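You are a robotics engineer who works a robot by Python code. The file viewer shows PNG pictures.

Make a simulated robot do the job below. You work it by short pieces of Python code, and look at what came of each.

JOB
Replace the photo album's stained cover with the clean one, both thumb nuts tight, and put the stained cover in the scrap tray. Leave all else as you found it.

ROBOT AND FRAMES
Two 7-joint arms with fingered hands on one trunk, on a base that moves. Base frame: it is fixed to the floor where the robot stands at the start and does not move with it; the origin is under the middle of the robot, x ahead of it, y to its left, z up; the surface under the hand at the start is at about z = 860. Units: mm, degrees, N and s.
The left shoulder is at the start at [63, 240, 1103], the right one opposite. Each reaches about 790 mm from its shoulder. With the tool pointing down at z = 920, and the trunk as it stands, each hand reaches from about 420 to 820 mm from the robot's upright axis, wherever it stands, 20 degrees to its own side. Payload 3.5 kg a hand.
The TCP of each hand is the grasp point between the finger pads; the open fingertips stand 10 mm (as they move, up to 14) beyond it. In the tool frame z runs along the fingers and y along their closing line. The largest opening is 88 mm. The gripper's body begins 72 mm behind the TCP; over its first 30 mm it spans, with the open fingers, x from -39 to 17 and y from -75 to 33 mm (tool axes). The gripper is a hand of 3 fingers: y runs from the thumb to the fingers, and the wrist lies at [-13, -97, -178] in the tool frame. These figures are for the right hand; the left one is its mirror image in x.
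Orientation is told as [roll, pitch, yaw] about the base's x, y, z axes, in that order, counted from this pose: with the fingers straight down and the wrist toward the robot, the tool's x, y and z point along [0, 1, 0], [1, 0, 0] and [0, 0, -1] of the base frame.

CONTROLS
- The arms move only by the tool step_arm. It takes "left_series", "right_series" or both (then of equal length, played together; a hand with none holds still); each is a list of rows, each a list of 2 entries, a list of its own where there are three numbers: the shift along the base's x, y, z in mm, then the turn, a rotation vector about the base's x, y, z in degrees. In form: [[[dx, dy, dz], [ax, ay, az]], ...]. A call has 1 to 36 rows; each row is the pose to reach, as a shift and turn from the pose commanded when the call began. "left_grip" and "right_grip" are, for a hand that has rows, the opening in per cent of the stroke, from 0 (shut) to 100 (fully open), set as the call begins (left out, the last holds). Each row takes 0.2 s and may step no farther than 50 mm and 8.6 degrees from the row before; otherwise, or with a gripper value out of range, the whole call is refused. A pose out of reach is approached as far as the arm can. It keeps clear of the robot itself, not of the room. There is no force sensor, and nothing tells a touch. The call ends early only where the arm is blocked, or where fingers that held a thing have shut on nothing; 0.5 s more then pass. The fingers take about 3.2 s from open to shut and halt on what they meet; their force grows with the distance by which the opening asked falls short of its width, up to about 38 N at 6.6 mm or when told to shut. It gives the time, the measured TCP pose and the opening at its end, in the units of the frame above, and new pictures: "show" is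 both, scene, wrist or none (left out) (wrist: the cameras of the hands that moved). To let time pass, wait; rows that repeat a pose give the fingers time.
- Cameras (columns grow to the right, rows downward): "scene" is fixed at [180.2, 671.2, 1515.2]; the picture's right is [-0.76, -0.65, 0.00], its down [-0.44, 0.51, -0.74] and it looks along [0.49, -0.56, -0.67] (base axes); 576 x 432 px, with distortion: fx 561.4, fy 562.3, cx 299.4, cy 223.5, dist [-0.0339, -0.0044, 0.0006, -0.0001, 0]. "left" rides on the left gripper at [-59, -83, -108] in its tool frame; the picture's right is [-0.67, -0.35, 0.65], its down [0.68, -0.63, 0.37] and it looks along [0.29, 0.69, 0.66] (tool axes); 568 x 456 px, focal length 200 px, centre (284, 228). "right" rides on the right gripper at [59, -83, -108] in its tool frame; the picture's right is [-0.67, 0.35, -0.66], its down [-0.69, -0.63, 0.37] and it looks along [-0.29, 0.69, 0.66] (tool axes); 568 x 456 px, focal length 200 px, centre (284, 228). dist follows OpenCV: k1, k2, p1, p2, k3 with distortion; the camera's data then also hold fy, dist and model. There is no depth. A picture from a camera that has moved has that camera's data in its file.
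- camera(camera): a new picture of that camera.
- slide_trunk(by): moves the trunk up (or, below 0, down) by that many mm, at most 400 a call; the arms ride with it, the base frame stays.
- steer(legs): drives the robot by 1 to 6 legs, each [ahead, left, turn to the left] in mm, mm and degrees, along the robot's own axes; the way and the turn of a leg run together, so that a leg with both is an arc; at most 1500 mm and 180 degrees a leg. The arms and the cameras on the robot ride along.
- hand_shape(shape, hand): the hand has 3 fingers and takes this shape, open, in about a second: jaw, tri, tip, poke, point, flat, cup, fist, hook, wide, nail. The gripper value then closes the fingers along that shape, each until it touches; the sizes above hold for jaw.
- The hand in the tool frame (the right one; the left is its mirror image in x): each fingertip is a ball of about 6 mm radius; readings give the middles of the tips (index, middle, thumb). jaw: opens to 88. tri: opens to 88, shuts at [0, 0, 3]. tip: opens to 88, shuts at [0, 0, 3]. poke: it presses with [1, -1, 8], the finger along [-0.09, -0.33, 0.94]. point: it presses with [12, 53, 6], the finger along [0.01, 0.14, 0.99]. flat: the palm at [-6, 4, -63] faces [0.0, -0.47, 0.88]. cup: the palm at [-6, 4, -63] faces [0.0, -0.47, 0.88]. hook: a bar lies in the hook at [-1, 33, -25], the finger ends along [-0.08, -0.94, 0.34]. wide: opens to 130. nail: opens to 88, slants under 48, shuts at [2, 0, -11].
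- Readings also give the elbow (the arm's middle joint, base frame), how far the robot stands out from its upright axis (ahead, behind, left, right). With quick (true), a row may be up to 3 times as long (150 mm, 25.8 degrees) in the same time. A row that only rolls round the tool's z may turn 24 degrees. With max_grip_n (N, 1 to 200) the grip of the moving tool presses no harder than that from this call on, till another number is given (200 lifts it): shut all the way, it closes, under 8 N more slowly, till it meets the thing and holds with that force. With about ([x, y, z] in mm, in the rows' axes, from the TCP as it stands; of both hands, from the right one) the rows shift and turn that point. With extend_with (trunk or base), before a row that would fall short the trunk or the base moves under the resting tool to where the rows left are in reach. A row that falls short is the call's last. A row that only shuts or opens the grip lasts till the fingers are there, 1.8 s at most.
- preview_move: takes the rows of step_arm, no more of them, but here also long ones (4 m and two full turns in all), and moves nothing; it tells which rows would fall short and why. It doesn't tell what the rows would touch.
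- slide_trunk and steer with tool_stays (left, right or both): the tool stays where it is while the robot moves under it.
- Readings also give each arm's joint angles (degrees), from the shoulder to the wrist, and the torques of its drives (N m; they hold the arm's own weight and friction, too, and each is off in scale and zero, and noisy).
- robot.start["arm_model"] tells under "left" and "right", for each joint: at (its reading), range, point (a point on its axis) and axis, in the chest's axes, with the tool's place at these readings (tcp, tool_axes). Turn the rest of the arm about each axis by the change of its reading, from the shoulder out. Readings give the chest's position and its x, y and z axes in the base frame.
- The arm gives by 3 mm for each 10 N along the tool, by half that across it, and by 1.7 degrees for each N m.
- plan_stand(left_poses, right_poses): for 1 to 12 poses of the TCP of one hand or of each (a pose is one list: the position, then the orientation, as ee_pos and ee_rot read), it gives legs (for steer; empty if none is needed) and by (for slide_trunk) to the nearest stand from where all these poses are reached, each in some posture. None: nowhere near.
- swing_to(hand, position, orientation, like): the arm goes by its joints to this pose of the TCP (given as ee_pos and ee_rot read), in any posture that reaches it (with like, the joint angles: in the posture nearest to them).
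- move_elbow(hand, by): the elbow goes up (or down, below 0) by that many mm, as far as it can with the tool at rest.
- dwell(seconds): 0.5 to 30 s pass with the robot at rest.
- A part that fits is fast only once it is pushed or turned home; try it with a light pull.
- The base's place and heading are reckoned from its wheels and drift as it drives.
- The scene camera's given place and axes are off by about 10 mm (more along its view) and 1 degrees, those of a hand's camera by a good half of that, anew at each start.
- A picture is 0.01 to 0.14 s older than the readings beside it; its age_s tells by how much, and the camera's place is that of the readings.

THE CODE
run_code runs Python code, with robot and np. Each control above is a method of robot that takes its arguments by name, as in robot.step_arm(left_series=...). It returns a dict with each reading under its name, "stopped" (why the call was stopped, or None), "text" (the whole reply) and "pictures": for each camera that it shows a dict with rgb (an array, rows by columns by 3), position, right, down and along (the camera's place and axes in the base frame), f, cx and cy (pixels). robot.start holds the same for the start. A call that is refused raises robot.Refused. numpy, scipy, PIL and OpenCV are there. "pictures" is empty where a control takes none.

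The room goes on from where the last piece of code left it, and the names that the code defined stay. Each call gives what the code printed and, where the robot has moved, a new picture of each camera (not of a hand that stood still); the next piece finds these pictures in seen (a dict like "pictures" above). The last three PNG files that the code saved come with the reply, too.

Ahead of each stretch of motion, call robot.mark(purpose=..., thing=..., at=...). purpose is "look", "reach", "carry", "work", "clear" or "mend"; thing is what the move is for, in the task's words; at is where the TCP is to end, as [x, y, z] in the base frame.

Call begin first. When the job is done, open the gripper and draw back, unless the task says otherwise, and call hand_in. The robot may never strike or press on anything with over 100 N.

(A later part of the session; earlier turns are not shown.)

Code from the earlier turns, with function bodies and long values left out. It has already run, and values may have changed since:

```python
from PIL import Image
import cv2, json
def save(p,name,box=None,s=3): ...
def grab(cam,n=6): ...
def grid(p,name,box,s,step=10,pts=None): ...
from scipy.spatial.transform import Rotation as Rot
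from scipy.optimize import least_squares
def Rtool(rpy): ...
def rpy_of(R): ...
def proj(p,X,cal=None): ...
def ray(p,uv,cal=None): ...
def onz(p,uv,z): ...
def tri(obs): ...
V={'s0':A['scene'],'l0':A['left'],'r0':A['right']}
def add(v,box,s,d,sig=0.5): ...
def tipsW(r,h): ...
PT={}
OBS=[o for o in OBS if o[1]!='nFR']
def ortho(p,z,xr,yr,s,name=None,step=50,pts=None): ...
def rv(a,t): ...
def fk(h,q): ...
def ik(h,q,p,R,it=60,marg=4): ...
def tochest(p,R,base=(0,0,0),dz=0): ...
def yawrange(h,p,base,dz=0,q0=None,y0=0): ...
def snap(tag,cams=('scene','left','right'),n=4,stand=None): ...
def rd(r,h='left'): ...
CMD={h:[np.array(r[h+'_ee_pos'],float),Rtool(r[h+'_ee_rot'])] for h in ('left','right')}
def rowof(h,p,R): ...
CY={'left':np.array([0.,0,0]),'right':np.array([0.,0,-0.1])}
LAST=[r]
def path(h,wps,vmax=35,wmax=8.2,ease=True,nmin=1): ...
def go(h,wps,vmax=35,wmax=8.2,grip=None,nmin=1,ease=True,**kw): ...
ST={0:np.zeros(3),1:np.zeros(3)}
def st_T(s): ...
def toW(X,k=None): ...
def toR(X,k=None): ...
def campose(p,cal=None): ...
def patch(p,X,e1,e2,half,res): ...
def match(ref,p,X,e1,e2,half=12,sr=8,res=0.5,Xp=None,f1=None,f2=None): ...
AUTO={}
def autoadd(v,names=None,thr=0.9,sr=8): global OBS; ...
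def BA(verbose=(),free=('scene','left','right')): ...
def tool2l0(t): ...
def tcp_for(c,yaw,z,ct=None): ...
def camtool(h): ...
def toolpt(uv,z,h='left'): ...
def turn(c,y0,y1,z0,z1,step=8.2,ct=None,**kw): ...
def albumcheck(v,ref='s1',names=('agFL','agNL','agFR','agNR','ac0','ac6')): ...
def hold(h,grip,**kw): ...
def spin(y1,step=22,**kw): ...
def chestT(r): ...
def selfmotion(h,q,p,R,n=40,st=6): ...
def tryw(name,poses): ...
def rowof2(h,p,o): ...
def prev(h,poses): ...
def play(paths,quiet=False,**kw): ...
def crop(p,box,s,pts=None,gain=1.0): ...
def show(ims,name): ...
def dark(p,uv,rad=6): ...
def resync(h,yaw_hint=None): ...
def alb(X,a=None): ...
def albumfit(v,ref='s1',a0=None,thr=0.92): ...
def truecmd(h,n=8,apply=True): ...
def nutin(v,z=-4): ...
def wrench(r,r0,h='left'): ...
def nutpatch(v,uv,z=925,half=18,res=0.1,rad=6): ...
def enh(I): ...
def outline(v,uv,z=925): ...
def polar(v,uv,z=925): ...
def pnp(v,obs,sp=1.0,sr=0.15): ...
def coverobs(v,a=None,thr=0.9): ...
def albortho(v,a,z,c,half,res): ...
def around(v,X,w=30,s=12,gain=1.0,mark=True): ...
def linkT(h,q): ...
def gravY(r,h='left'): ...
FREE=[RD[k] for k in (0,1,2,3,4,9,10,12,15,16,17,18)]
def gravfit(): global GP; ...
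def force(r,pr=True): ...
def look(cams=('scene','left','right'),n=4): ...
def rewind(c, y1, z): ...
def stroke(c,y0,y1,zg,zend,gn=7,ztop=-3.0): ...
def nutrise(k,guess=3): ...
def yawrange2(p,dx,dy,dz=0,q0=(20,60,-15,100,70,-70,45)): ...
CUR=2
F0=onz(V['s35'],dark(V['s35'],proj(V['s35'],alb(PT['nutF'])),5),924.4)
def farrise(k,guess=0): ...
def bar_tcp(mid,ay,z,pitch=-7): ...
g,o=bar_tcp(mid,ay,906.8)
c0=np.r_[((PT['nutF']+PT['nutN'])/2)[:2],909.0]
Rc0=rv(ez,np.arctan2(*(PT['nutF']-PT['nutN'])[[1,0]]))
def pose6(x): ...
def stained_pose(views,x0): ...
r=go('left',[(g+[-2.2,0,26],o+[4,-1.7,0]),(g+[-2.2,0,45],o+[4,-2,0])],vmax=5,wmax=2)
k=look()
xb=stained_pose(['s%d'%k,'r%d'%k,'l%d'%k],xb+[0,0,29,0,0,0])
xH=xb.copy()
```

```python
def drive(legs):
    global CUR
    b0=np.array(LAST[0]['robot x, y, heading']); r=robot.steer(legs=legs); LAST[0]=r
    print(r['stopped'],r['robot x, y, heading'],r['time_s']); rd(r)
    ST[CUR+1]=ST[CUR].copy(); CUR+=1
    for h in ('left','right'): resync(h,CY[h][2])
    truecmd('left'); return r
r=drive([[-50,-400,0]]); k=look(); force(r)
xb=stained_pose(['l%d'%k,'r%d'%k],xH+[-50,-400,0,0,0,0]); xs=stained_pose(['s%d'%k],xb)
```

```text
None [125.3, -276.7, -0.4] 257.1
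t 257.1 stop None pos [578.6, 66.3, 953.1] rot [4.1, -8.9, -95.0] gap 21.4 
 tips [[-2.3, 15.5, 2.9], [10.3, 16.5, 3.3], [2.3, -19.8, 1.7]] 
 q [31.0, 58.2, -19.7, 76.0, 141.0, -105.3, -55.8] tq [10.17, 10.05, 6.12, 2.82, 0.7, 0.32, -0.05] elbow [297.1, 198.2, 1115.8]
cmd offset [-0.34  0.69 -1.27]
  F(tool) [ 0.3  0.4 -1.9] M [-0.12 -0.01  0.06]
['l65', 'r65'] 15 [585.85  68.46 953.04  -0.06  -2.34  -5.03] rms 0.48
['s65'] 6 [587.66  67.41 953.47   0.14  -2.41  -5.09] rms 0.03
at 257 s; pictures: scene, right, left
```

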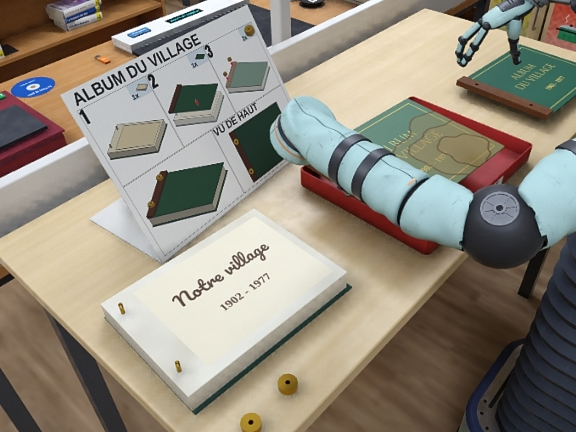

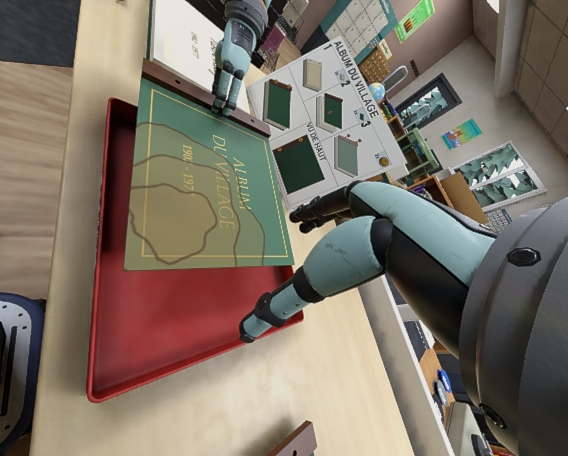

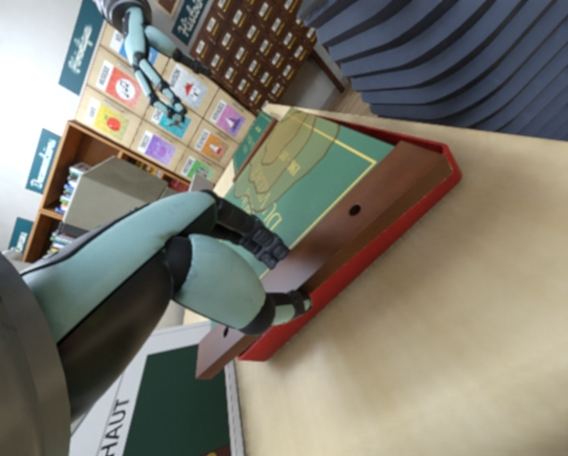

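```python
ST[CUR][:2]+=(xs-xb)[:2]
def hand_for(xnow,xgoal):
    # hand pose (reading frame) that takes the held cover from xnow to xgoal (world)
    t0,Ra=pose6(np.array(xnow,float)); t1,Rb=pose6(np.array(xgoal,float)); Rs,_=st_T(ST[CUR]); D=Rs.T@Rb@Ra.T@Rs
    p=toR(t1)+D@(CMD['left'][0]-toR(t0)); o=rpy_of(D@CMD['left'][1]); o[2]+=360*np.round((CY['left'][2]-o[2])/360); return p,o
wps=[hand_for(xs,[586,-15,935,0,0,-2.3]),hand_for(xs,[586,-16,885,0,0,-2.3])]
t=prev('left',wps+[hand_for(xs,[586,-16,872,0,0,-2.3])]); print(t)
if t.startswith('every'):
    r=go('left',wps,vmax=16); k=look(); force(r)
    xb=stained_pose(['l%d'%k,'r%d'%k,'s%d'%k],[586,-16,885,0,0,-2.3])
```

```text
every row is in reach
left fingertips at the last pose, as now bent (base frame): [[574.0, -33.0, 870.0], [586.0, -34.0, 871.0], [579.0, 3.0, 866.0]]
left cmd [576.45 -16.75 883.65] [  1.66  -9.03 -91.83]
t 259.4 stop None pos [576.2, -16.0, 883.1] rot [1.8, -9.0, -92.1] gap 21.4 
 tips [[-2.3, 15.5, 2.9], [10.3, 16.5, 3.3], [2.3, -19.8, 1.7]] 
 q [29.0, 47.4, -24.2, 79.1, 125.8, -93.1, -54.1] tq [9.72, 7.45, 5.52, 4.46, 0.59, 0.42, -0.07] elbow [303.7, 163.6, 1071.2]
  F(tool) [ 0.3  1.8 -1.1] M [0.07 0.11 0.  ]
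['l66', 'r66', 's66'] 21 [586.81 -14.08 885.13  -0.04   0.02  -1.93] rms 0.46
at 259 s; pictures: scene, left
```

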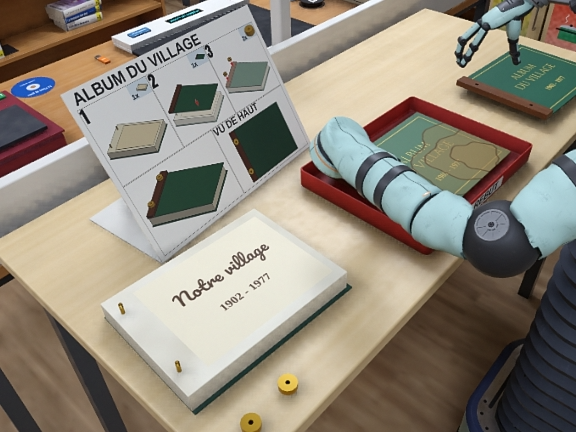

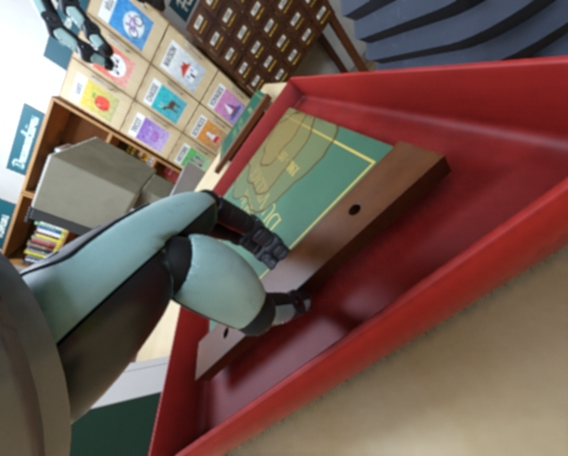

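```python
r=go('left',[(CMD['left'][0]+[0,-1,-11.5],CY['left']+[0,0.7,0])],vmax=4); k=look(); F,M=force(r)
xb=stained_pose(['l%d'%k,'r%d'%k,'s%d'%k],xb+[0,-1,-11,0,0,0])
```

```text
left cmd [576.45 -17.75 872.15] [  1.66  -8.33 -91.83]
t 260.5 stop None pos [577.0, -16.8, 876.1] rot [1.9, -8.3, -92.1] gap 21.4 
 tips [[-1.3, 16.9, 2.4], [10.3, 16.5, 3.3], [2.3, -19.8, 1.7]] 
 q [29.1, 46.7, -24.7, 78.3, 124.5, -92.6, -54.6] tq [6.63, 6.54, 1.9, 2.4, -0.04, 0.01, -0.06] elbow [305.8, 163.3, 1067.9]
  F(tool) [-0.4  1.8  9.1] M [-0.18 -0.   -0.02]
['l67', 'r67', 's67'] 18 [586.42 -14.28 877.83   0.35   0.36  -1.49] rms 0.29
at 260 s; pictures: scene, left
```

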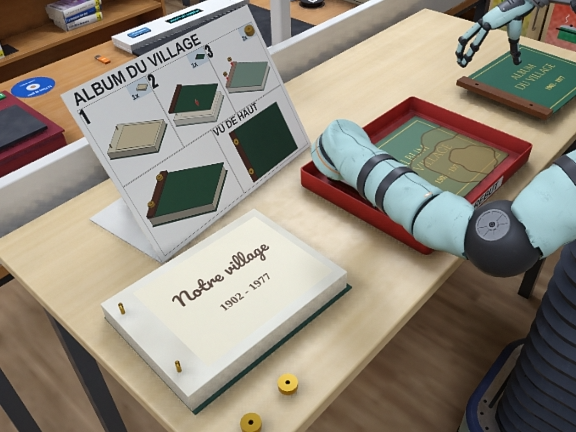

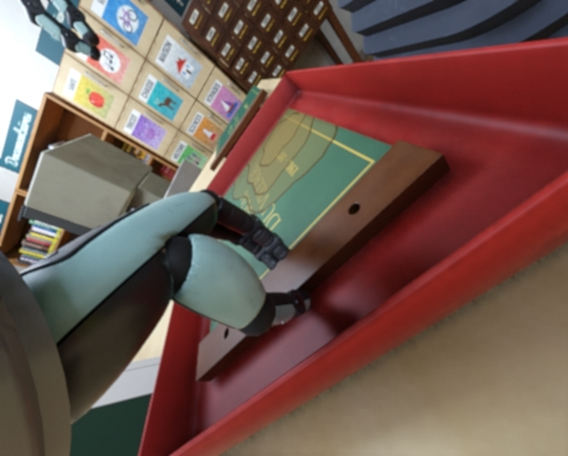

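```python
robot.mark(purpose='clear',thing='stained cover',at=[580,-30,950])
r=go('left',[(CMD['left'][0]+[0,0.5,4],CY['left'])],grip=44,quiet=True)
if r['left_finger_gap']<33: r=hold('left',44,quiet=True)
rd(r); force(r)
p=CMD['left'][0]
r=go('left',[(p+[0,0,45],CY['left']),([598,-72,955],[0,-7,-93.8])],vmax=20); FREE.append(r); k=look()
xT=stained_pose(['l%d'%k,'r%d'%k,'s%d'%k],xb)
robot.mark(purpose='reach',thing='clean cover',at=[559,-472,892])
r=drive([[-40,-400,0]]); FREE.append(r); gravfit(); k=look(n=6)
show([ortho(V[v],893,(410,730),(-800,-400),2,step=20) for v in ('l%d'%k,'r%d'%k)],'b.png')
```

```text
t 261.8 stop None pos [576.0, -18.4, 878.2] rot [1.8, -8.2, -92.0] gap 39.5 
 tips [[-4.2, 24.6, 3.2], [9.4, 25.9, 3.5], [0.9, -26.8, 1.9]] 
 q [29.1, 46.9, -24.7, 78.6, 124.4, -92.6, -54.4] tq [7.43, 8.65, 3.13, 2.19, -0.2, -0.36, 0.01] elbow [302.6, 161.7, 1066.3]
  F(tool) [-1.7 -1.5  4.4] M [-0.1  -0.05 -0.01]
left cmd [598. -72. 955.] [  0.   -7.  -93.8]
t 263.6 stop None pos [597.9, -71.2, 956.1] rot [-0.3, -6.9, -93.6] gap 40.0 
 tips [[-5.6, 25.2, 3.3], [9.4, 25.9, 3.5], [0.1, -26.3, 3.2]] 
 q [40.6, 47.8, -30.1, 84.1, 127.8, -95.7, -38.8] tq [10.76, 6.86, 5.52, 3.56, 0.29, 0.28, -0.05] elbow [348.7, 152.1, 1102.2]
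['l68', 'r68', 's68'] 17 [586.58 -15.54 876.69  -0.08   0.17  -2.55] rms 0.29
None [84.9, -674.2, 0.1] 266.3
t 266.3 stop None pos [556.3, -461.7, 956.2] rot [-0.2, -7.0, -93.3] gap 40.0 
 tips [[-5.6, 25.2, 3.3], [9.4, 25.9, 3.5], [0.1, -26.3, 3.2]] 
 q [40.6, 47.8, -30.0, 84.1, 127.8, -95.6, -38.9] tq [10.68, 7.45, 5.61, 3.63, 0.3, 0.27, 0.01] elbow [306.3, -242.1, 1101.5]
cmd offset [-0.4  -1.65 -0.42]
at 266 s; pictures: scene, right, left, b.png
```

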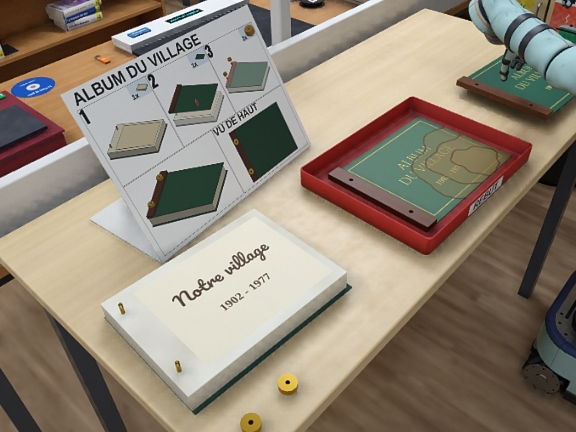

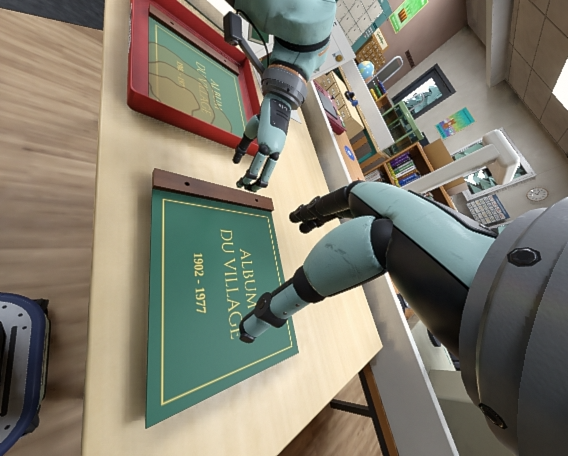

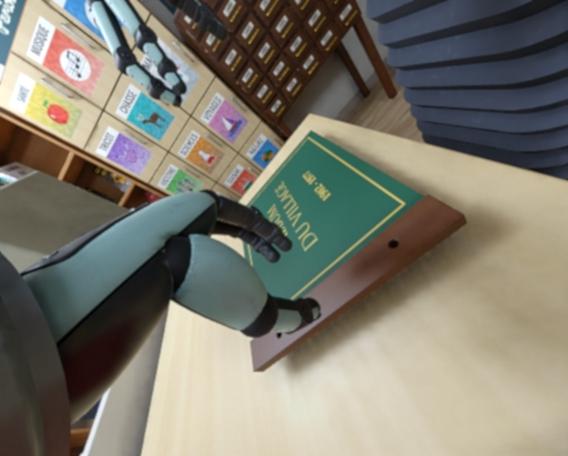

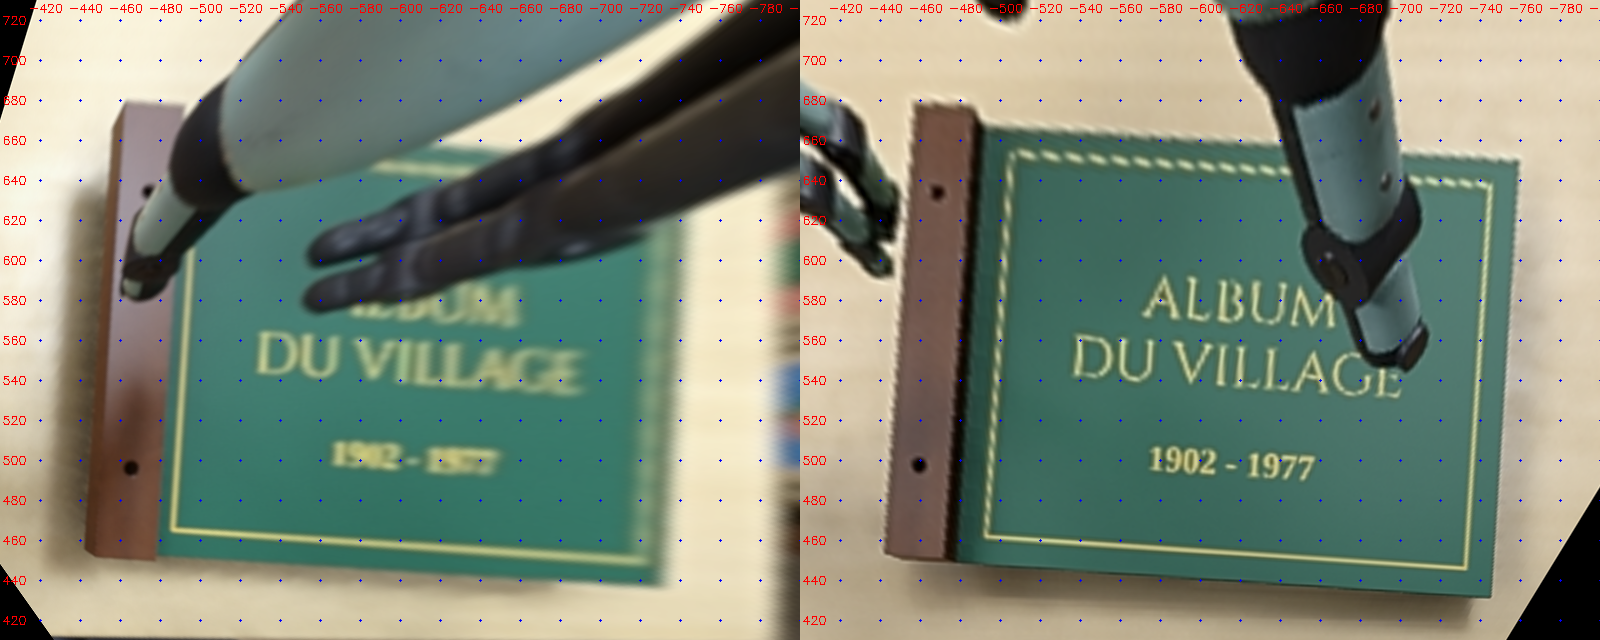

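```python
HH=np.linalg.norm((PT['nutF']-PT['nutN'])[:2])/2; print('half spacing',HH)
HOLES=[np.array([-HH,0,0]),np.array([HH,0,0])]
TPL=[]
for n in ('agFL','agNL','agFR','ac0','ac1'):
    X=onz(V['s1'],[o[2] for o in OBS if o[0]=='s1' and o[1]==n][0],PT[n][2]); TPL.append(('s1',X,Rc0,Rc0.T@(X-c0),AUTO[n][4]))
def holematch(v,X,R,sr=6):
    res=0.25; I=patch(V[v],X,R[:,0],R[:,1],6+sr,res)
    if I is None: return None,0
    gg=np.arange(-6,6.01,res); T=cv2.GaussianBlur((np.hypot(*np.meshgrid(gg,gg))>3.7).astype(np.float32),(0,0),0.8/res)
    m=cv2.matchTemplate(I[:,:,0].copy(),T,cv2.TM_CCOEFF_NORMED); j,i=np.unravel_index(m.argmax(),m.shape)
    if min(i,j)<1 or max(i,j)>=m.shape[0]-1: return None,0
    di=(m[j,i-1]-m[j,i+1])/(2*(m[j,i-1]-2*m[j,i]+m[j,i+1])); dj=(m[j-1,i]-m[j+1,i])/(2*(m[j-1,i]-2*m[j,i]+m[j+1,i]))
    return proj(V[v],X+((i+di)*res-sr)*R[:,0]+((j+dj)*res-sr)*R[:,1]),m[j,i]
def clean_obs(views,x):
    t,R=pose6(np.array(x,float)); ob=[]
    for v in views:
        for rv_,X,Rr,m,half in TPL:
            uv,sc=match(V[rv_],V[v],X,Rr[:,0],Rr[:,1],half,10,0.5,t+R@m,R[:,0],R[:,1])
            if uv is not None and sc>0.9: ob.append((v,m,uv))
        for m in HOLES:
            uv,sc=holematch(v,t+R@m,R)
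            if uv is not None and sc>0.92: ob.append((v,m,uv))
    return ob
def clean_pose(views,x0,pr=True):
    x=np.array(x0,float)
    for it in range(3):
        ob=clean_obs(views,x)
        def f(x):
            t,R=pose6(x); return np.concatenate([proj(V[v],t+R@m)-uv for v,m,uv in ob])
        s=least_squares(f,x,loss='soft_l1',f_scale=0.5); x=s.x
    if pr: print({v:sum(o[0]==v for o in ob) for v in views},x,'rms',s.fun.std().round(2))
    return x
x0=[563,-467,895.5,0,0,-3.8]
xc=clean_pose(['l%d'%k,'r%d'%k],x0); xl=clean_pose(['l%d'%k],xc); xr=clean_pose(['r%d'%k],xc)
print(toR(xc[:3]),toR(xl[:3]),toR(xr[:3]))
```

```text
half spacing 67.88165607423788
{'l69': 2, 'r69': 6} [ 564.04 -466.3   896.36    0.59    0.67   -3.36] rms 0.25
{'l69': 2} [ 564.24 -466.76  896.49    1.12    0.45   -3.41] rms 0.0
{'r69': 6} [ 564.51 -465.24  894.62    0.09   -0.1    -3.83] rms 0.1
[ 561.09 -467.3   896.36] [ 561.29 -467.76  896.49] [ 561.56 -466.23  894.62]
at 266 s; pictures: none, as the robot has not moved
```

```python
t_,R_=pose6(xr); rvw='r%d'%k
for m,half in [((-98.4,-276.8),9),((-58,-125),13),((-58,-185),13),((-5,-80),15),((-5,-128),15),((-5,-190),15),((22,-150),15),((22,-112),15),((-98.8,-29.5),7)]:
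    m=np.r_[m,-9.1]; TPL.append((rvw,t_+R_@m,R_,m,half))
xc=clean_pose(['l%d'%k,'r%d'%k],xc)
mid=toR(xc[:3]); g,o=bar_tcp(mid+[1,0,0],xc[5]-ST[CUR][2],xc[2]-1.6); print(g,o)
t=prev('left',[(g+[0,0,25],o),(g,o),(g+[0,0,60],o+[3,-2,0])]); print(t)
if t.startswith('every'):
    r=go('left',[(g+[0,0,25],o),(g,o)],vmax=14,grip=50); k=look(); force(r); xc=clean_pose(['l%d'%k,'r%d'%k],xc)
```

```text
{'l69': 5, 'r69': 15} [ 563.89 -466.04  897.3     0.91    0.22   -3.63] rms 0.38
[ 555.94 -466.77  895.7 ] [  0.    -7.   -93.67]
every row is in reach
left fingertips at the last pose, as now bent (base frame): [[549.0, -492.0, 956.0], [563.0, -494.0, 957.0], [558.0, -441.0, 948.0]]
left cmd [ 555.94 -466.77  895.7 ] [  0.    -7.   -93.67]
t 267.8 stop None pos [556.3, -467.9, 895.5] rot [0.1, -7.0, -94.0] gap 43.4 
 tips [[-5.0, 27.1, 2.8], [9.7, 28.3, 2.5], [-0.9, -29.1, 3.0]] 
 q [37.3, 42.6, -30.7, 77.8, 122.3, -92.9, -47.2] tq [10.6, 7.08, 4.88, 3.97, 0.25, 0.22, 0.01] elbow [300.8, -258.5, 1075.7]
  F(tool) [-0.5  0.4 -0. ] M [ 0.1   0.08 -0.08]
{'l70': 2, 'r70': 15} [ 564.88 -466.89  894.86    0.45   -0.05   -3.76] rms 0.15
at 268 s; pictures: scene, left
```

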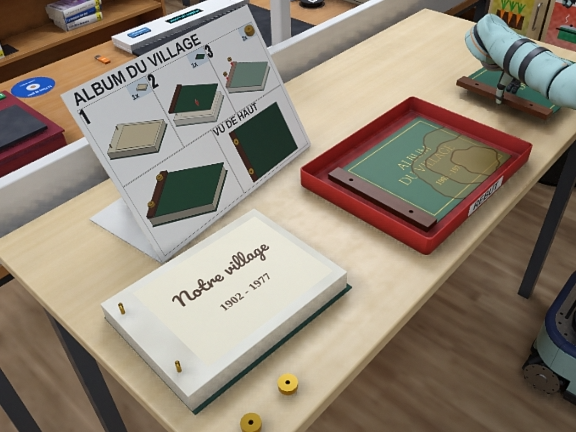

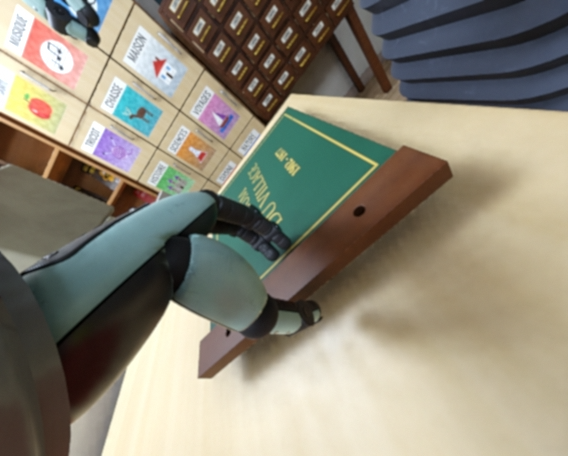

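```python
g=g+[0.6,-0.6,-1.9]
r=go('left',[(g,o)],grip=0,max_grip_n=19,quiet=True); r=hold('left',0); k=look(); F,M=force(r); xc=clean_pose(['l%d'%k,'r%d'%k],xc)
if 18<r['left_finger_gap']<30:
    robot.mark(purpose='carry',thing='clean cover',at=[629,463,908])
    r=go('left',[(g+[0,0,20],o+[1,-2,0])],vmax=6); k=look(); force(r); xc=clean_pose(['l%d'%k,'r%d'%k],xc+[0,0,19,0,0,0])
```

```text
left cmd [ 556.54 -467.37  893.8 ] [  0.    -7.   -93.67]
t 269.2 stop None pos [555.2, -466.5, 894.5] rot [0.1, -6.8, -94.0] gap 25.2 
 tips [[-4.6, 18.2, 2.8], [10.1, 19.1, 2.6], [0.5, -19.3, 2.2]] 
 q [37.4, 42.3, -30.7, 77.3, 122.0, -92.8, -47.4] tq [11.49, 7.11, 5.07, 4.27, 0.4, 0.29, 0.03] elbow [302.0, -259.9, 1074.5]
  F(tool) [-0.5  0.7 -1.3] M [ 0.14  0.06 -0.06]
{'l71': 3, 'r71': 15} [ 565.37 -467.24  894.82    0.43   -0.23   -3.93] rms 0.19
left cmd [ 556.54 -467.37  913.8 ] [  1.    -9.   -93.67]
t 270.7 stop None pos [556.5, -466.7, 914.7] rot [0.9, -9.0, -94.0] gap 24.3 
 tips [[-4.6, 18.2, 2.8], [10.1, 19.1, 2.6], [0.5, -19.3, 2.2]] 
 q [37.2, 43.9, -29.3, 79.6, 124.9, -93.1, -46.7] tq [11.35, 6.27, 5.84, 3.88, 0.64, 0.41, -0.07] elbow [298.9, -254.5, 1078.4]
  F(tool) [ 0.4  0.7 -1.5] M [-0.08 -0.    0.06]
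{'l72': 3, 'r72': 15} [ 565.   -467.49  915.04    1.25   -0.52   -4.79] rms 0.2
at 271 s; pictures: scene, left
```

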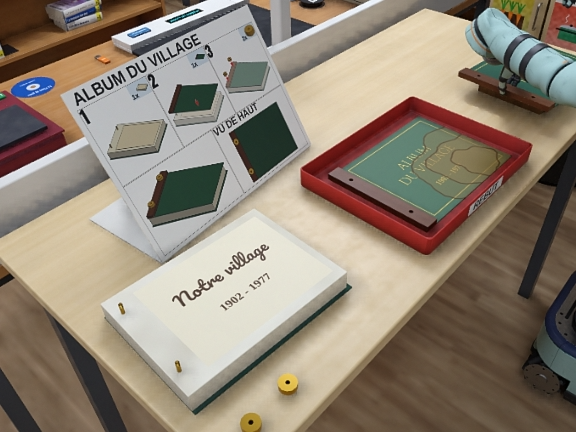

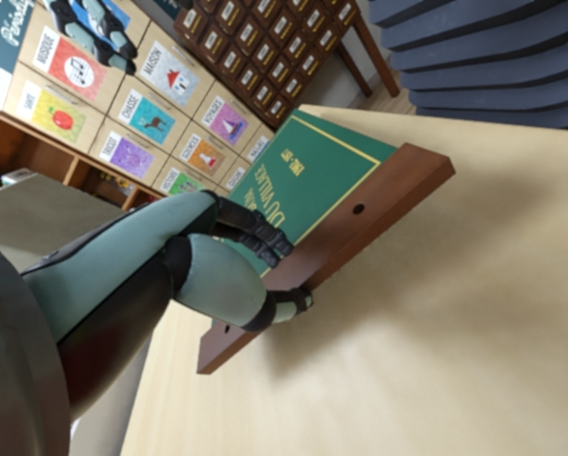

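```python
wps=[(g+[-3,10,55],o+[1,-3,0]),([534,-350,965],[0.5,-10,-94])]
t=prev('left',wps); print(t)
if t.startswith('every'):
    p0,Rh0=CMD['left'][0].copy(),CMD['left'][1].copy()
    t0,Ra=pose6(xc); Rs,_=st_T(ST[CUR]); INH=(Rh0.T@(toR(t0)-p0),Rh0.T@Rs.T@Ra)
    def predict():
        Rs,_=st_T(ST[CUR]); p,R=CMD['left']; return np.r_[toW(p+R@INH[0]),Rot.from_matrix(Rs@R@INH[1]).as_euler('xyz',degrees=True)]
    r=go('left',wps,vmax=22); k=look(); force(r); print(predict()); xc=clean_pose(['l%d'%k,'r%d'%k],predict())
    if np.abs(xc-predict()).max()<3:
        r=drive([[87,790,0]]); k=look(n=8); force(r); print(predict()); xc=clean_pose(['l%d'%k,'r%d'%k],predict()); xs=clean_pose(['s%d'%k],xc)
```

```text
every row is in reach
left fingertips at the last pose, as now bent (base frame): [[528.0, -368.0, 965.0], [543.0, -370.0, 965.0], [535.0, -332.0, 959.0]]
left cmd [ 534. -350.  965.] [  0.5 -10.  -94. ]
t 272.8 stop None pos [534.6, -348.9, 965.8] rot [0.6, -10.2, -94.3] gap 24.3 
 tips [[-5.5, 18.1, 2.7], [8.9, 18.6, 3.7], [-0.9, -18.9, 1.9]] 
 q [33.8, 58.5, -23.2, 78.1, 143.4, -105.1, -50.4] tq [10.84, 10.12, 5.89, 2.84, 0.65, 0.36, 0.03] elbow [264.0, -195.7, 1124.2]
  F(tool) [ 0.1  0.7 -1.7] M [ 0.01 -0.05 -0.01]
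[ 542.37 -350.15  966.21    0.24   -0.05   -5.2 ]
{'l73': 2, 'r73': 14} [ 542.42 -349.79  964.58   -0.01    0.96   -4.49] rms 0.23
None [174.1, 114.3, 0.7] 276.9
t 276.9 stop None pos [618.3, 438.4, 964.7] rot [0.6, -10.2, -93.9] gap 24.3 
 tips [[-5.5, 18.1, 2.7], [8.8, 17.8, 3.7], [-2.3, -18.9, 2.0]] 
 q [33.9, 58.5, -23.3, 78.4, 143.2, -104.9, -50.1] tq [11.16, 8.86, 5.86, 3.01, 0.68, 0.37, -0.03] elbow [347.5, 590.5, 1124.5]
cmd offset [-0.06 -1.55  0.28]
  F(tool) [ 0.9  1.6 -1. ] M [ 0.05 -0.1   0.1 ]
[625.98 436.78 966.2    0.04  -0.15  -5.08]
{'l74': 3, 'r74': 14} [624.1  438.41 965.48  -0.44   1.32  -1.23] rms 0.44
{'s74': 14} [628.98 436.63 964.63  -0.45   1.38  -2.08] rms 0.1
at 277 s; pictures: scene, right, left
```

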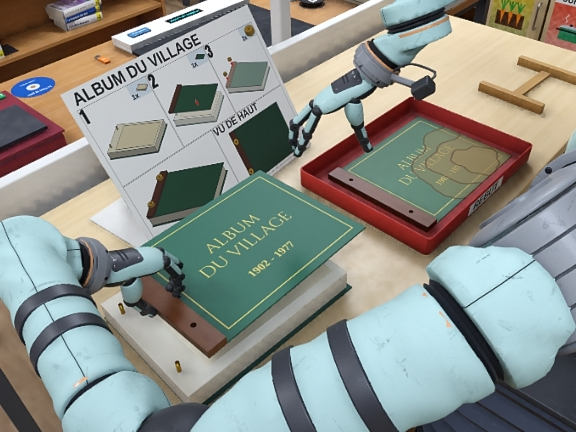

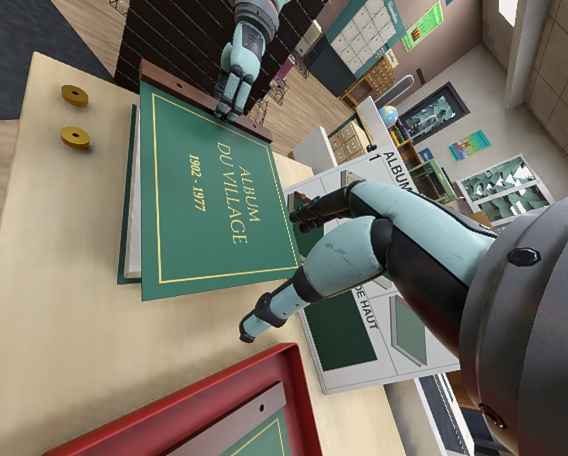

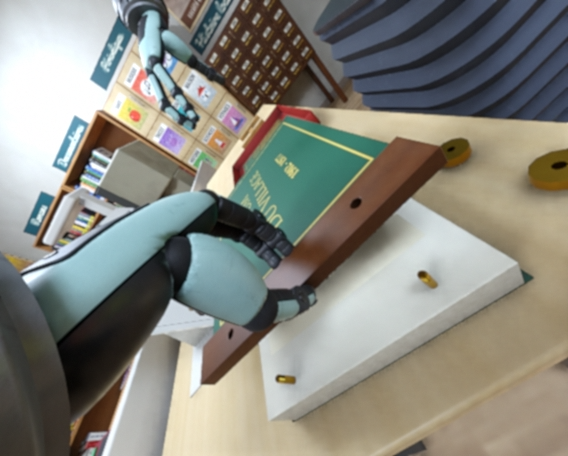

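```python
PN=alb(PT['nutN'],np.array([25.86,14.87,-5.38]))+[-0.3,-0.72,0]; PF=alb(PT['nutF'],np.array([25.86,14.87,-5.38]))+[-0.1,0,0]; print(PN,PF,F0)
# stand: make the hand cameras' cover pose agree with the scene camera's
def setstand(xhand,xscene):
    pr=toR(xhand[:3]); ST[CUR][2]+=xscene[5]-xhand[5]; ST[CUR][:2]+=(xscene[:3]-toW(pr))[:2]; print('stand',ST[CUR])
setstand(xc,xs)
def ring(P,z,rad,n=24): a=np.linspace(0,2*np.pi,n+1); return np.c_[P[0]+rad*np.cos(a),P[1]+rad*np.sin(a),np.full(n+1,z)]
def overlay(v,X,curves,w=16,s=18,gain=1.0):
    c=proj(V[v],X); u,vv=int(c[0]),int(c[1]); im=crop(V[v],(u-w,vv-w,u+w,vv+w),s,None,gain).copy()
    for C in curves:
        q=(proj(V[v],C)-[u-w,vv-w]+0.5)*s; cv2.polylines(im,[np.round(q).astype(np.int32)],False,(0,200,255),1)
    return im
rows=[]
for P in (PN,PF):
    cs=[ring(P,896.7,3),ring(P,917,3)]; X=np.r_[P[:2],907]
    rows.append(np.hstack([overlay(v,X,cs,14,14) for v in ('s69','s%d'%k,'l%d'%k)]))
Image.fromarray(np.vstack(rows)).save('a.png')
cs=[ring(PN,909,3.8),ring(PN,917,3)]
show([overlay(v,np.r_[PN[:2],912],cs,14,14) for v in ('r33','l33','l60')],'b.png')
```

```text
[567.51 470.62 924.46] [702.97 459.74 924.4 ] [702.58 459.76 924.4 ]
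stand [ 6.59 -0.43 -0.8 ]
at 277 s; pictures: a.png, b.png
```

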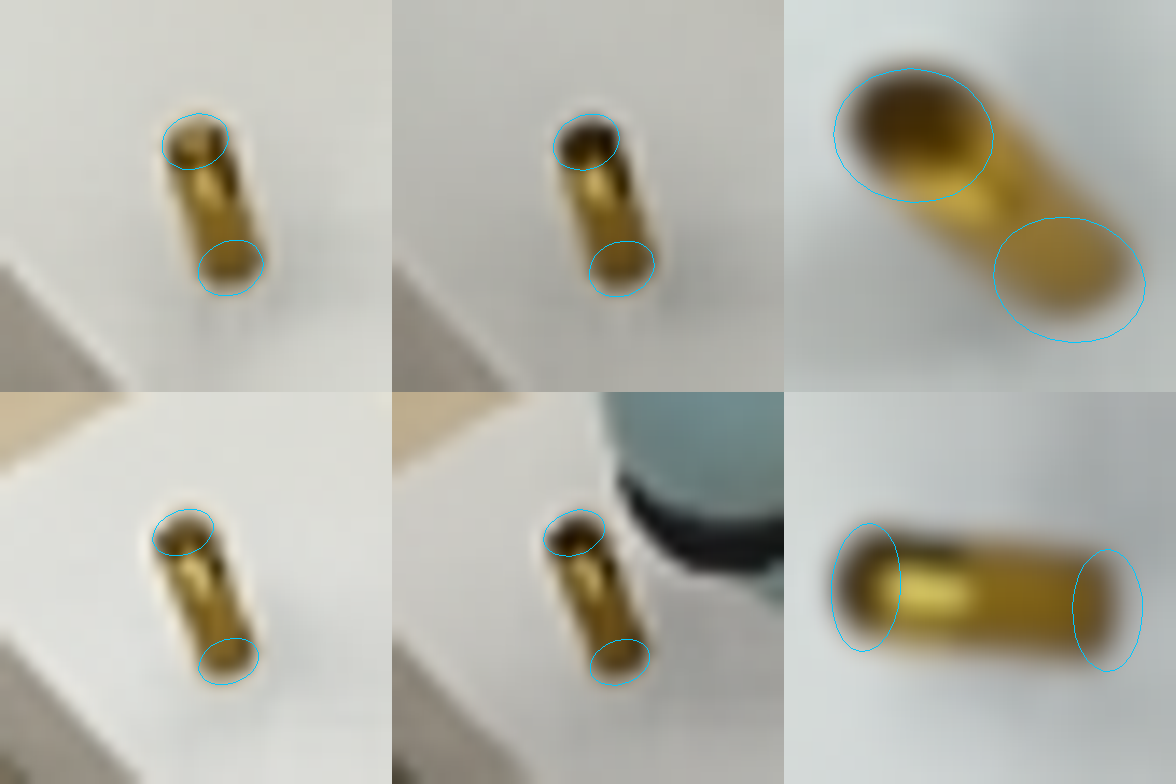

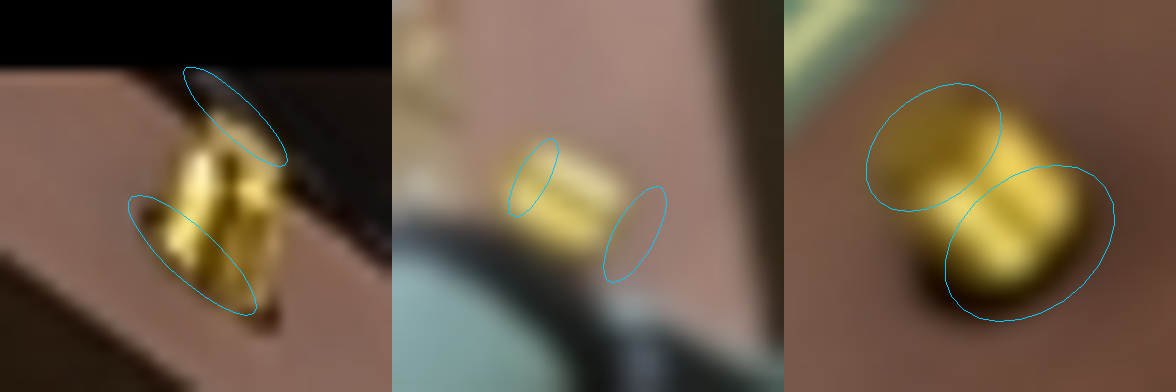

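```python
PF=(PF+F0)/2
GOAL=np.r_[((PN+PF)/2)[:2],909,0,0,np.degrees(np.arctan2(*(PF-PN)[[1,0]]))]; print(GOAL)
def holeerr(x):
    t,R=pose6(x); return [ (t+R@(m+[0,0,-12])-np.r_[P[:2],916.3]).round(2) for m,P in zip(HOLES,(PN,PF))]
x1=GOAL+[0,0,25,0,0,0]
r=go('left',[hand_for(xs,GOAL+[0,0,35,0,0,0]),hand_for(xs,x1)],vmax=7,wmax=1); k=look(n=8); force(r)
xs=clean_pose(['s%d'%k],x1); xc=clean_pose(['l%d'%k,'r%d'%k],xs); xa=clean_pose(['s%d'%k,'l%d'%k,'r%d'%k],xs)
for x in (xs,xc,xa): print(holeerr(x))
rows=[]
for P,m in zip((PN,PF),HOLES):
    t_,R_=pose6(xs); h=t_+R_@m
    cs=[ring(P,897,3),ring(P,916.3,3),ring(h,h[2],3.8)]; X=np.r_[P[:2],916]
    rows.append(np.hstack([overlay(v,X,cs,w,s,1.2) for v,w,s in (('s%d'%k,20,12),('l%d'%k,30,8),('r%d'%k,20,12))]))
Image.fromarray(np.vstack(rows)).save('a.png')
```

```text
[635.14 465.19 909.     0.     0.    -4.6 ]
left cmd [623.97 465.65 934.25] [  1.98  -9.69 -96.66]
t 278.8 stop None pos [624.4, 465.0, 935.2] rot [2.0, -9.8, -96.5] gap 24.4 
 tips [[-5.5, 18.1, 2.7], [9.5, 18.8, 2.6], [-0.2, -18.6, 1.1]] 
 q [34.6, 56.0, -23.3, 68.2, 143.4, -109.8, -58.7] tq [10.14, 9.97, 5.84, 3.58, 0.6, 0.39, -0.02] elbow [353.7, 579.4, 1114.0]
  F(tool) [ 0.4  1.4 -1.5] M [ 0.12  0.06 -0.03]
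{'s75': 14} [636.95 462.69 934.83   0.33  -0.8   -8.21] rms 0.09
{'l75': 2, 'r75': 15} [636.65 463.86 935.4    0.16  -0.97  -8.06] rms 0.38
{'s75': 14, 'l75': 2, 'r75': 15} [636.58 463.35 935.5    0.21  -0.91  -8.17] rms 0.35
[array([2.44, 1.8 , 5.58]), array([ 1.53, -6.71,  7.49])]
[array([2.15, 2.76, 5.95]), array([ 1.28, -5.4 ,  8.25])]
[array([2.08, 2.39, 6.13]), array([ 1.18, -6.02,  8.28])]
at 279 s; pictures: scene, left, a.png
```

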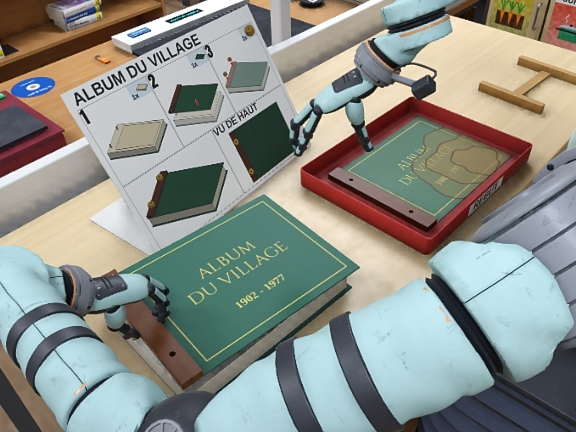

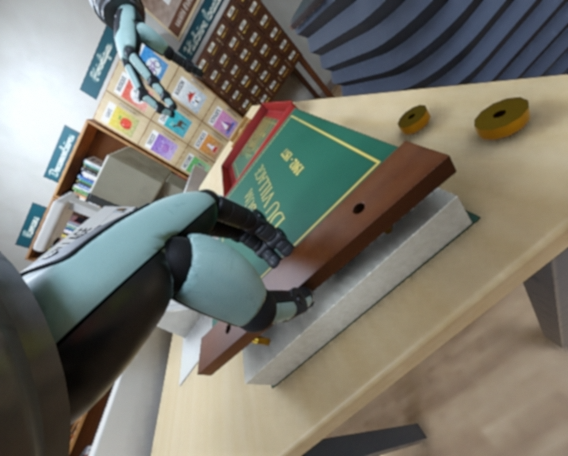

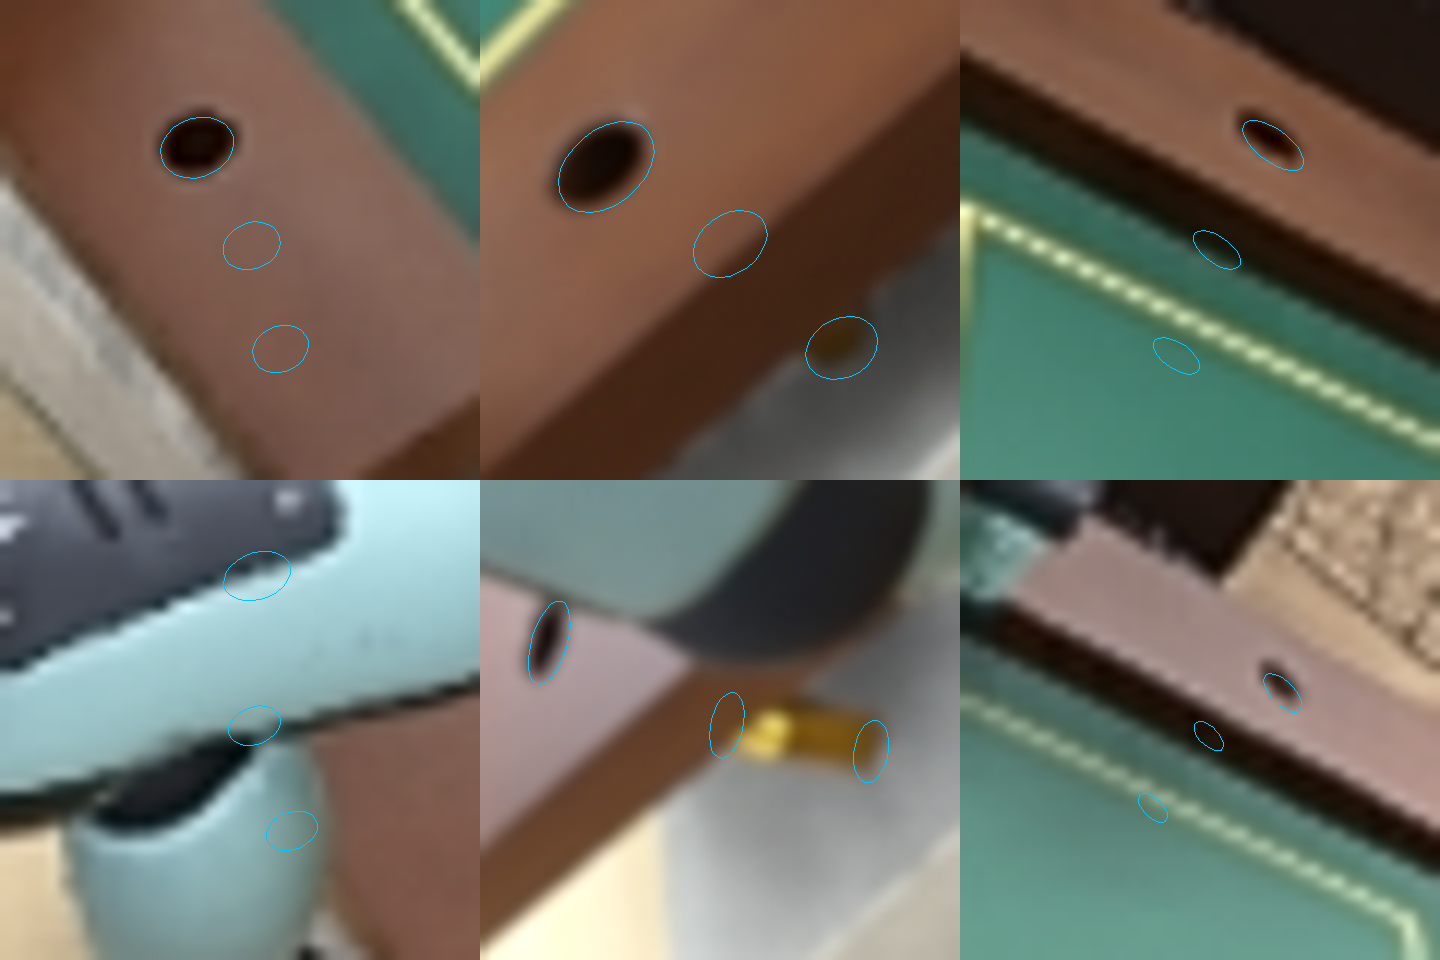

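```python
def measure(guess):
    global xs,xc,xa,k
    k=look(n=8); force(LAST[0])
    xs=clean_pose(['s%d'%k],guess); xa=clean_pose(['s%d'%k,'l%d'%k,'r%d'%k],xs)
    for x in (xs,xa): print(holeerr(x))
    rows=[]
    for P,m in zip((PN,PF),HOLES):
        t_,R_=pose6(xs); h=t_+R_@m
        cs=[ring(P,897,3),ring(P,916.3,3),ring(h,h[2],3.8)]; X=np.r_[P[:2],914]
        rows.append(np.hstack([overlay(v,X,cs,w,s,1.3) for v,w,s in (('s%d'%k,20,12),('l%d'%k,30,8),('r%d'%k,20,12))]))
    Image.fromarray(np.vstack(rows)).save('a.png')
x1=GOAL+[0,0,22.5,0,0,0]
r=go('left',[hand_for(xs,x1)],vmax=2,wmax=0.7); measure(x1)
```

```text
left cmd [622.   467.77 930.99] [  1.16 -10.01 -92.91]
t 280.7 stop None pos [622.9, 466.6, 931.4] rot [0.9, -10.0, -93.0] gap 24.2 
 tips [[-5.5, 18.1, 2.7], [9.5, 18.8, 2.6], [-1.4, -19.1, 2.1]] 
 q [33.0, 56.4, -22.7, 69.1, 142.4, -107.1, -57.3] tq [10.74, 9.77, 5.67, 2.89, 0.71, 0.25, -0.06] elbow [350.8, 583.2, 1108.9]
  F(tool) [ 0.4  0.7 -1.5] M [-0.07 -0.05  0.1 ]
{'s76': 14} [634.29 465.18 931.     0.02   0.36  -3.7 ] rms 0.08
{'s76': 14, 'l76': 2, 'r76': 15} [634.09 465.87 931.58  -0.11   0.61  -3.77] rms 0.42
[array([-1.03, -1.06,  3.13]), array([-0.82,  1.06,  2.28])]
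[array([-1.28, -0.31,  4.01]), array([-1.09,  1.64,  2.56])]
at 281 s; pictures: scene, left, a.png
```

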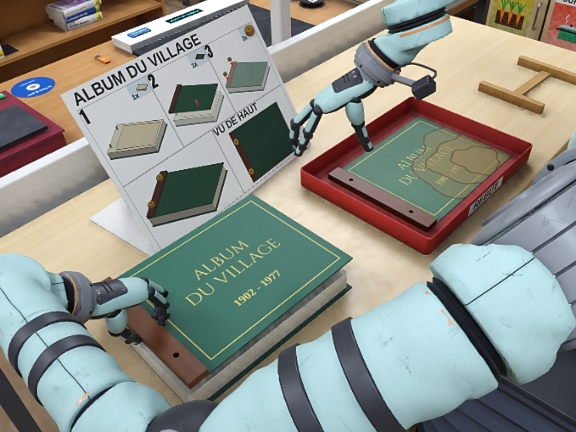

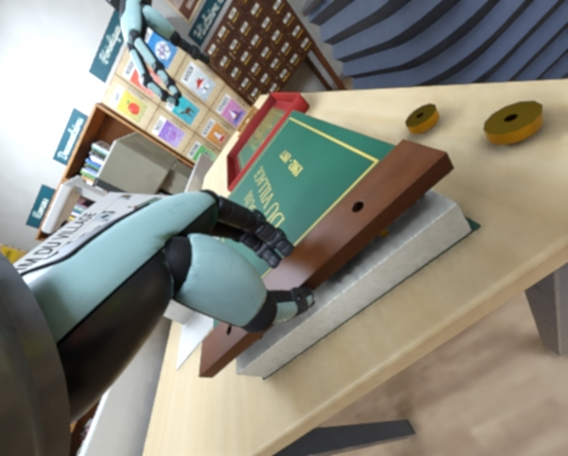

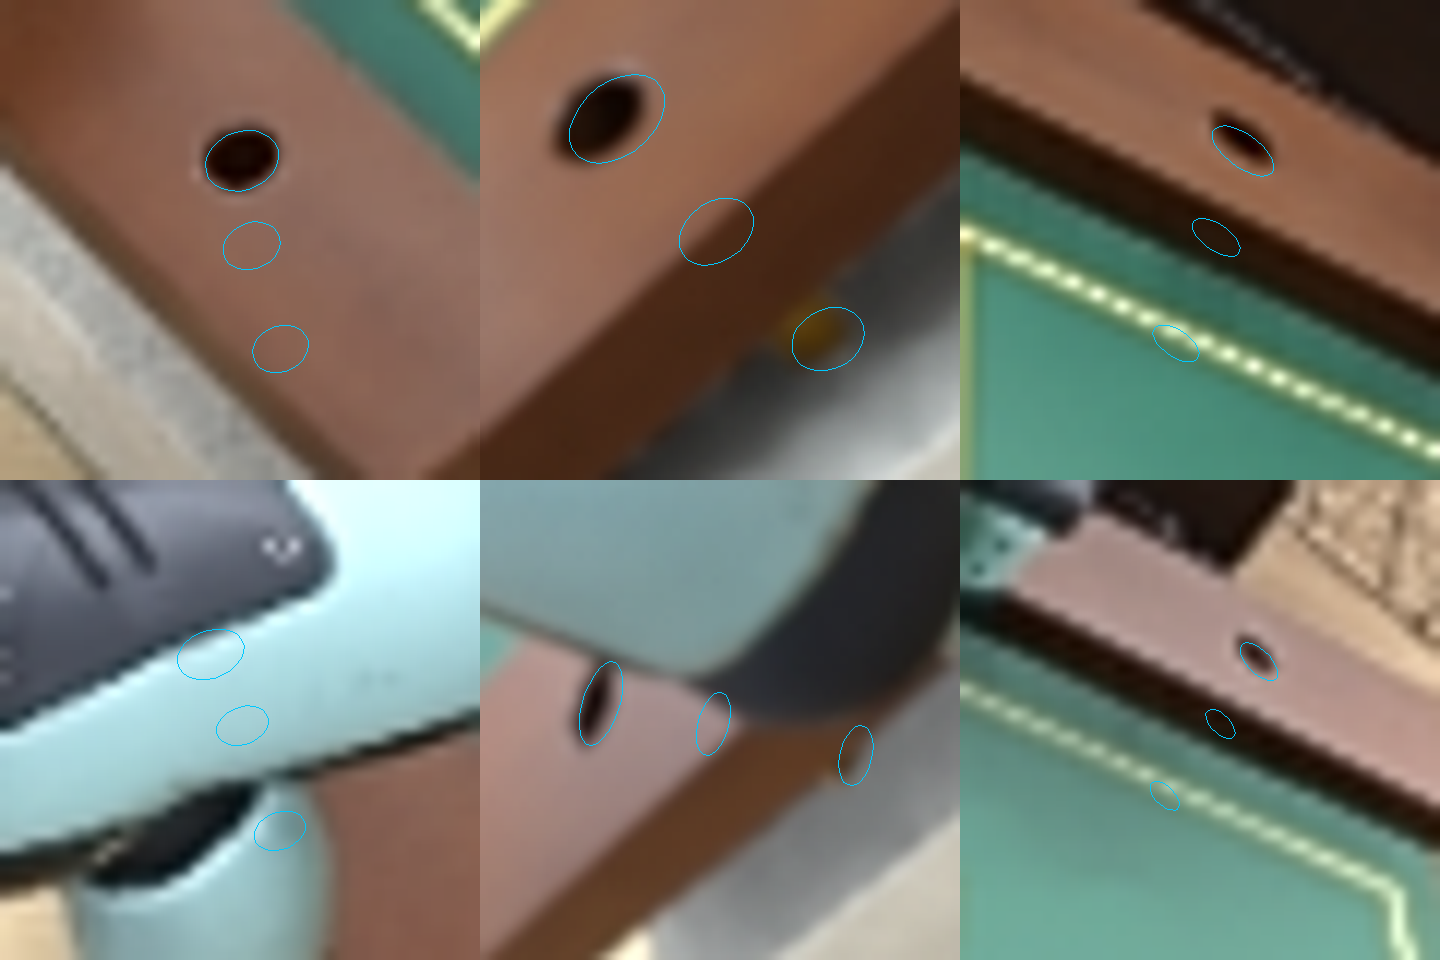

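```python
xe=x1+(xs-x1)*[0.8,0.8,1,0.6,0.6,0.65]
r=go('left',[hand_for(xe,GOAL+[0,0,21,0,0,0]),hand_for(xe,GOAL+[0,0,15,0,0,0])],vmax=1.2,wmax=0.3); measure(GOAL+[0,0,15,0,0,0])
```

```text
left cmd [622.7  467.84 923.97] [  1.38 -10.02 -93.53]
t 282.7 stop None pos [621.4, 467.9, 925.2] rot [1.3, -9.9, -93.6] gap 24.2 
 tips [[-5.5, 18.1, 2.7], [9.5, 18.8, 2.6], [-1.4, -19.1, 2.1]] 
 q [32.8, 55.6, -22.6, 68.4, 141.6, -106.9, -58.7] tq [10.18, 9.89, 5.73, 3.38, 0.63, 0.36, -0.02] elbow [351.3, 580.6, 1106.5]
  F(tool) [ 0.4  1.1 -1.4] M [ 0.05  0.02 -0.01]
{'s77': 14} [634.55 465.21 924.05   0.2    0.19  -4.23] rms 0.09
{'s77': 14, 'l77': 2, 'r77': 15} [634.36 465.79 924.53   0.07   0.24  -4.28] rms 0.46
[array([-0.69, -0.36, -4.02]), array([-0.57,  0.49, -4.48])]
[array([-0.89,  0.24, -3.48]), array([-0.78,  0.99, -4.06])]
at 283 s; pictures: scene, left, a.png
```

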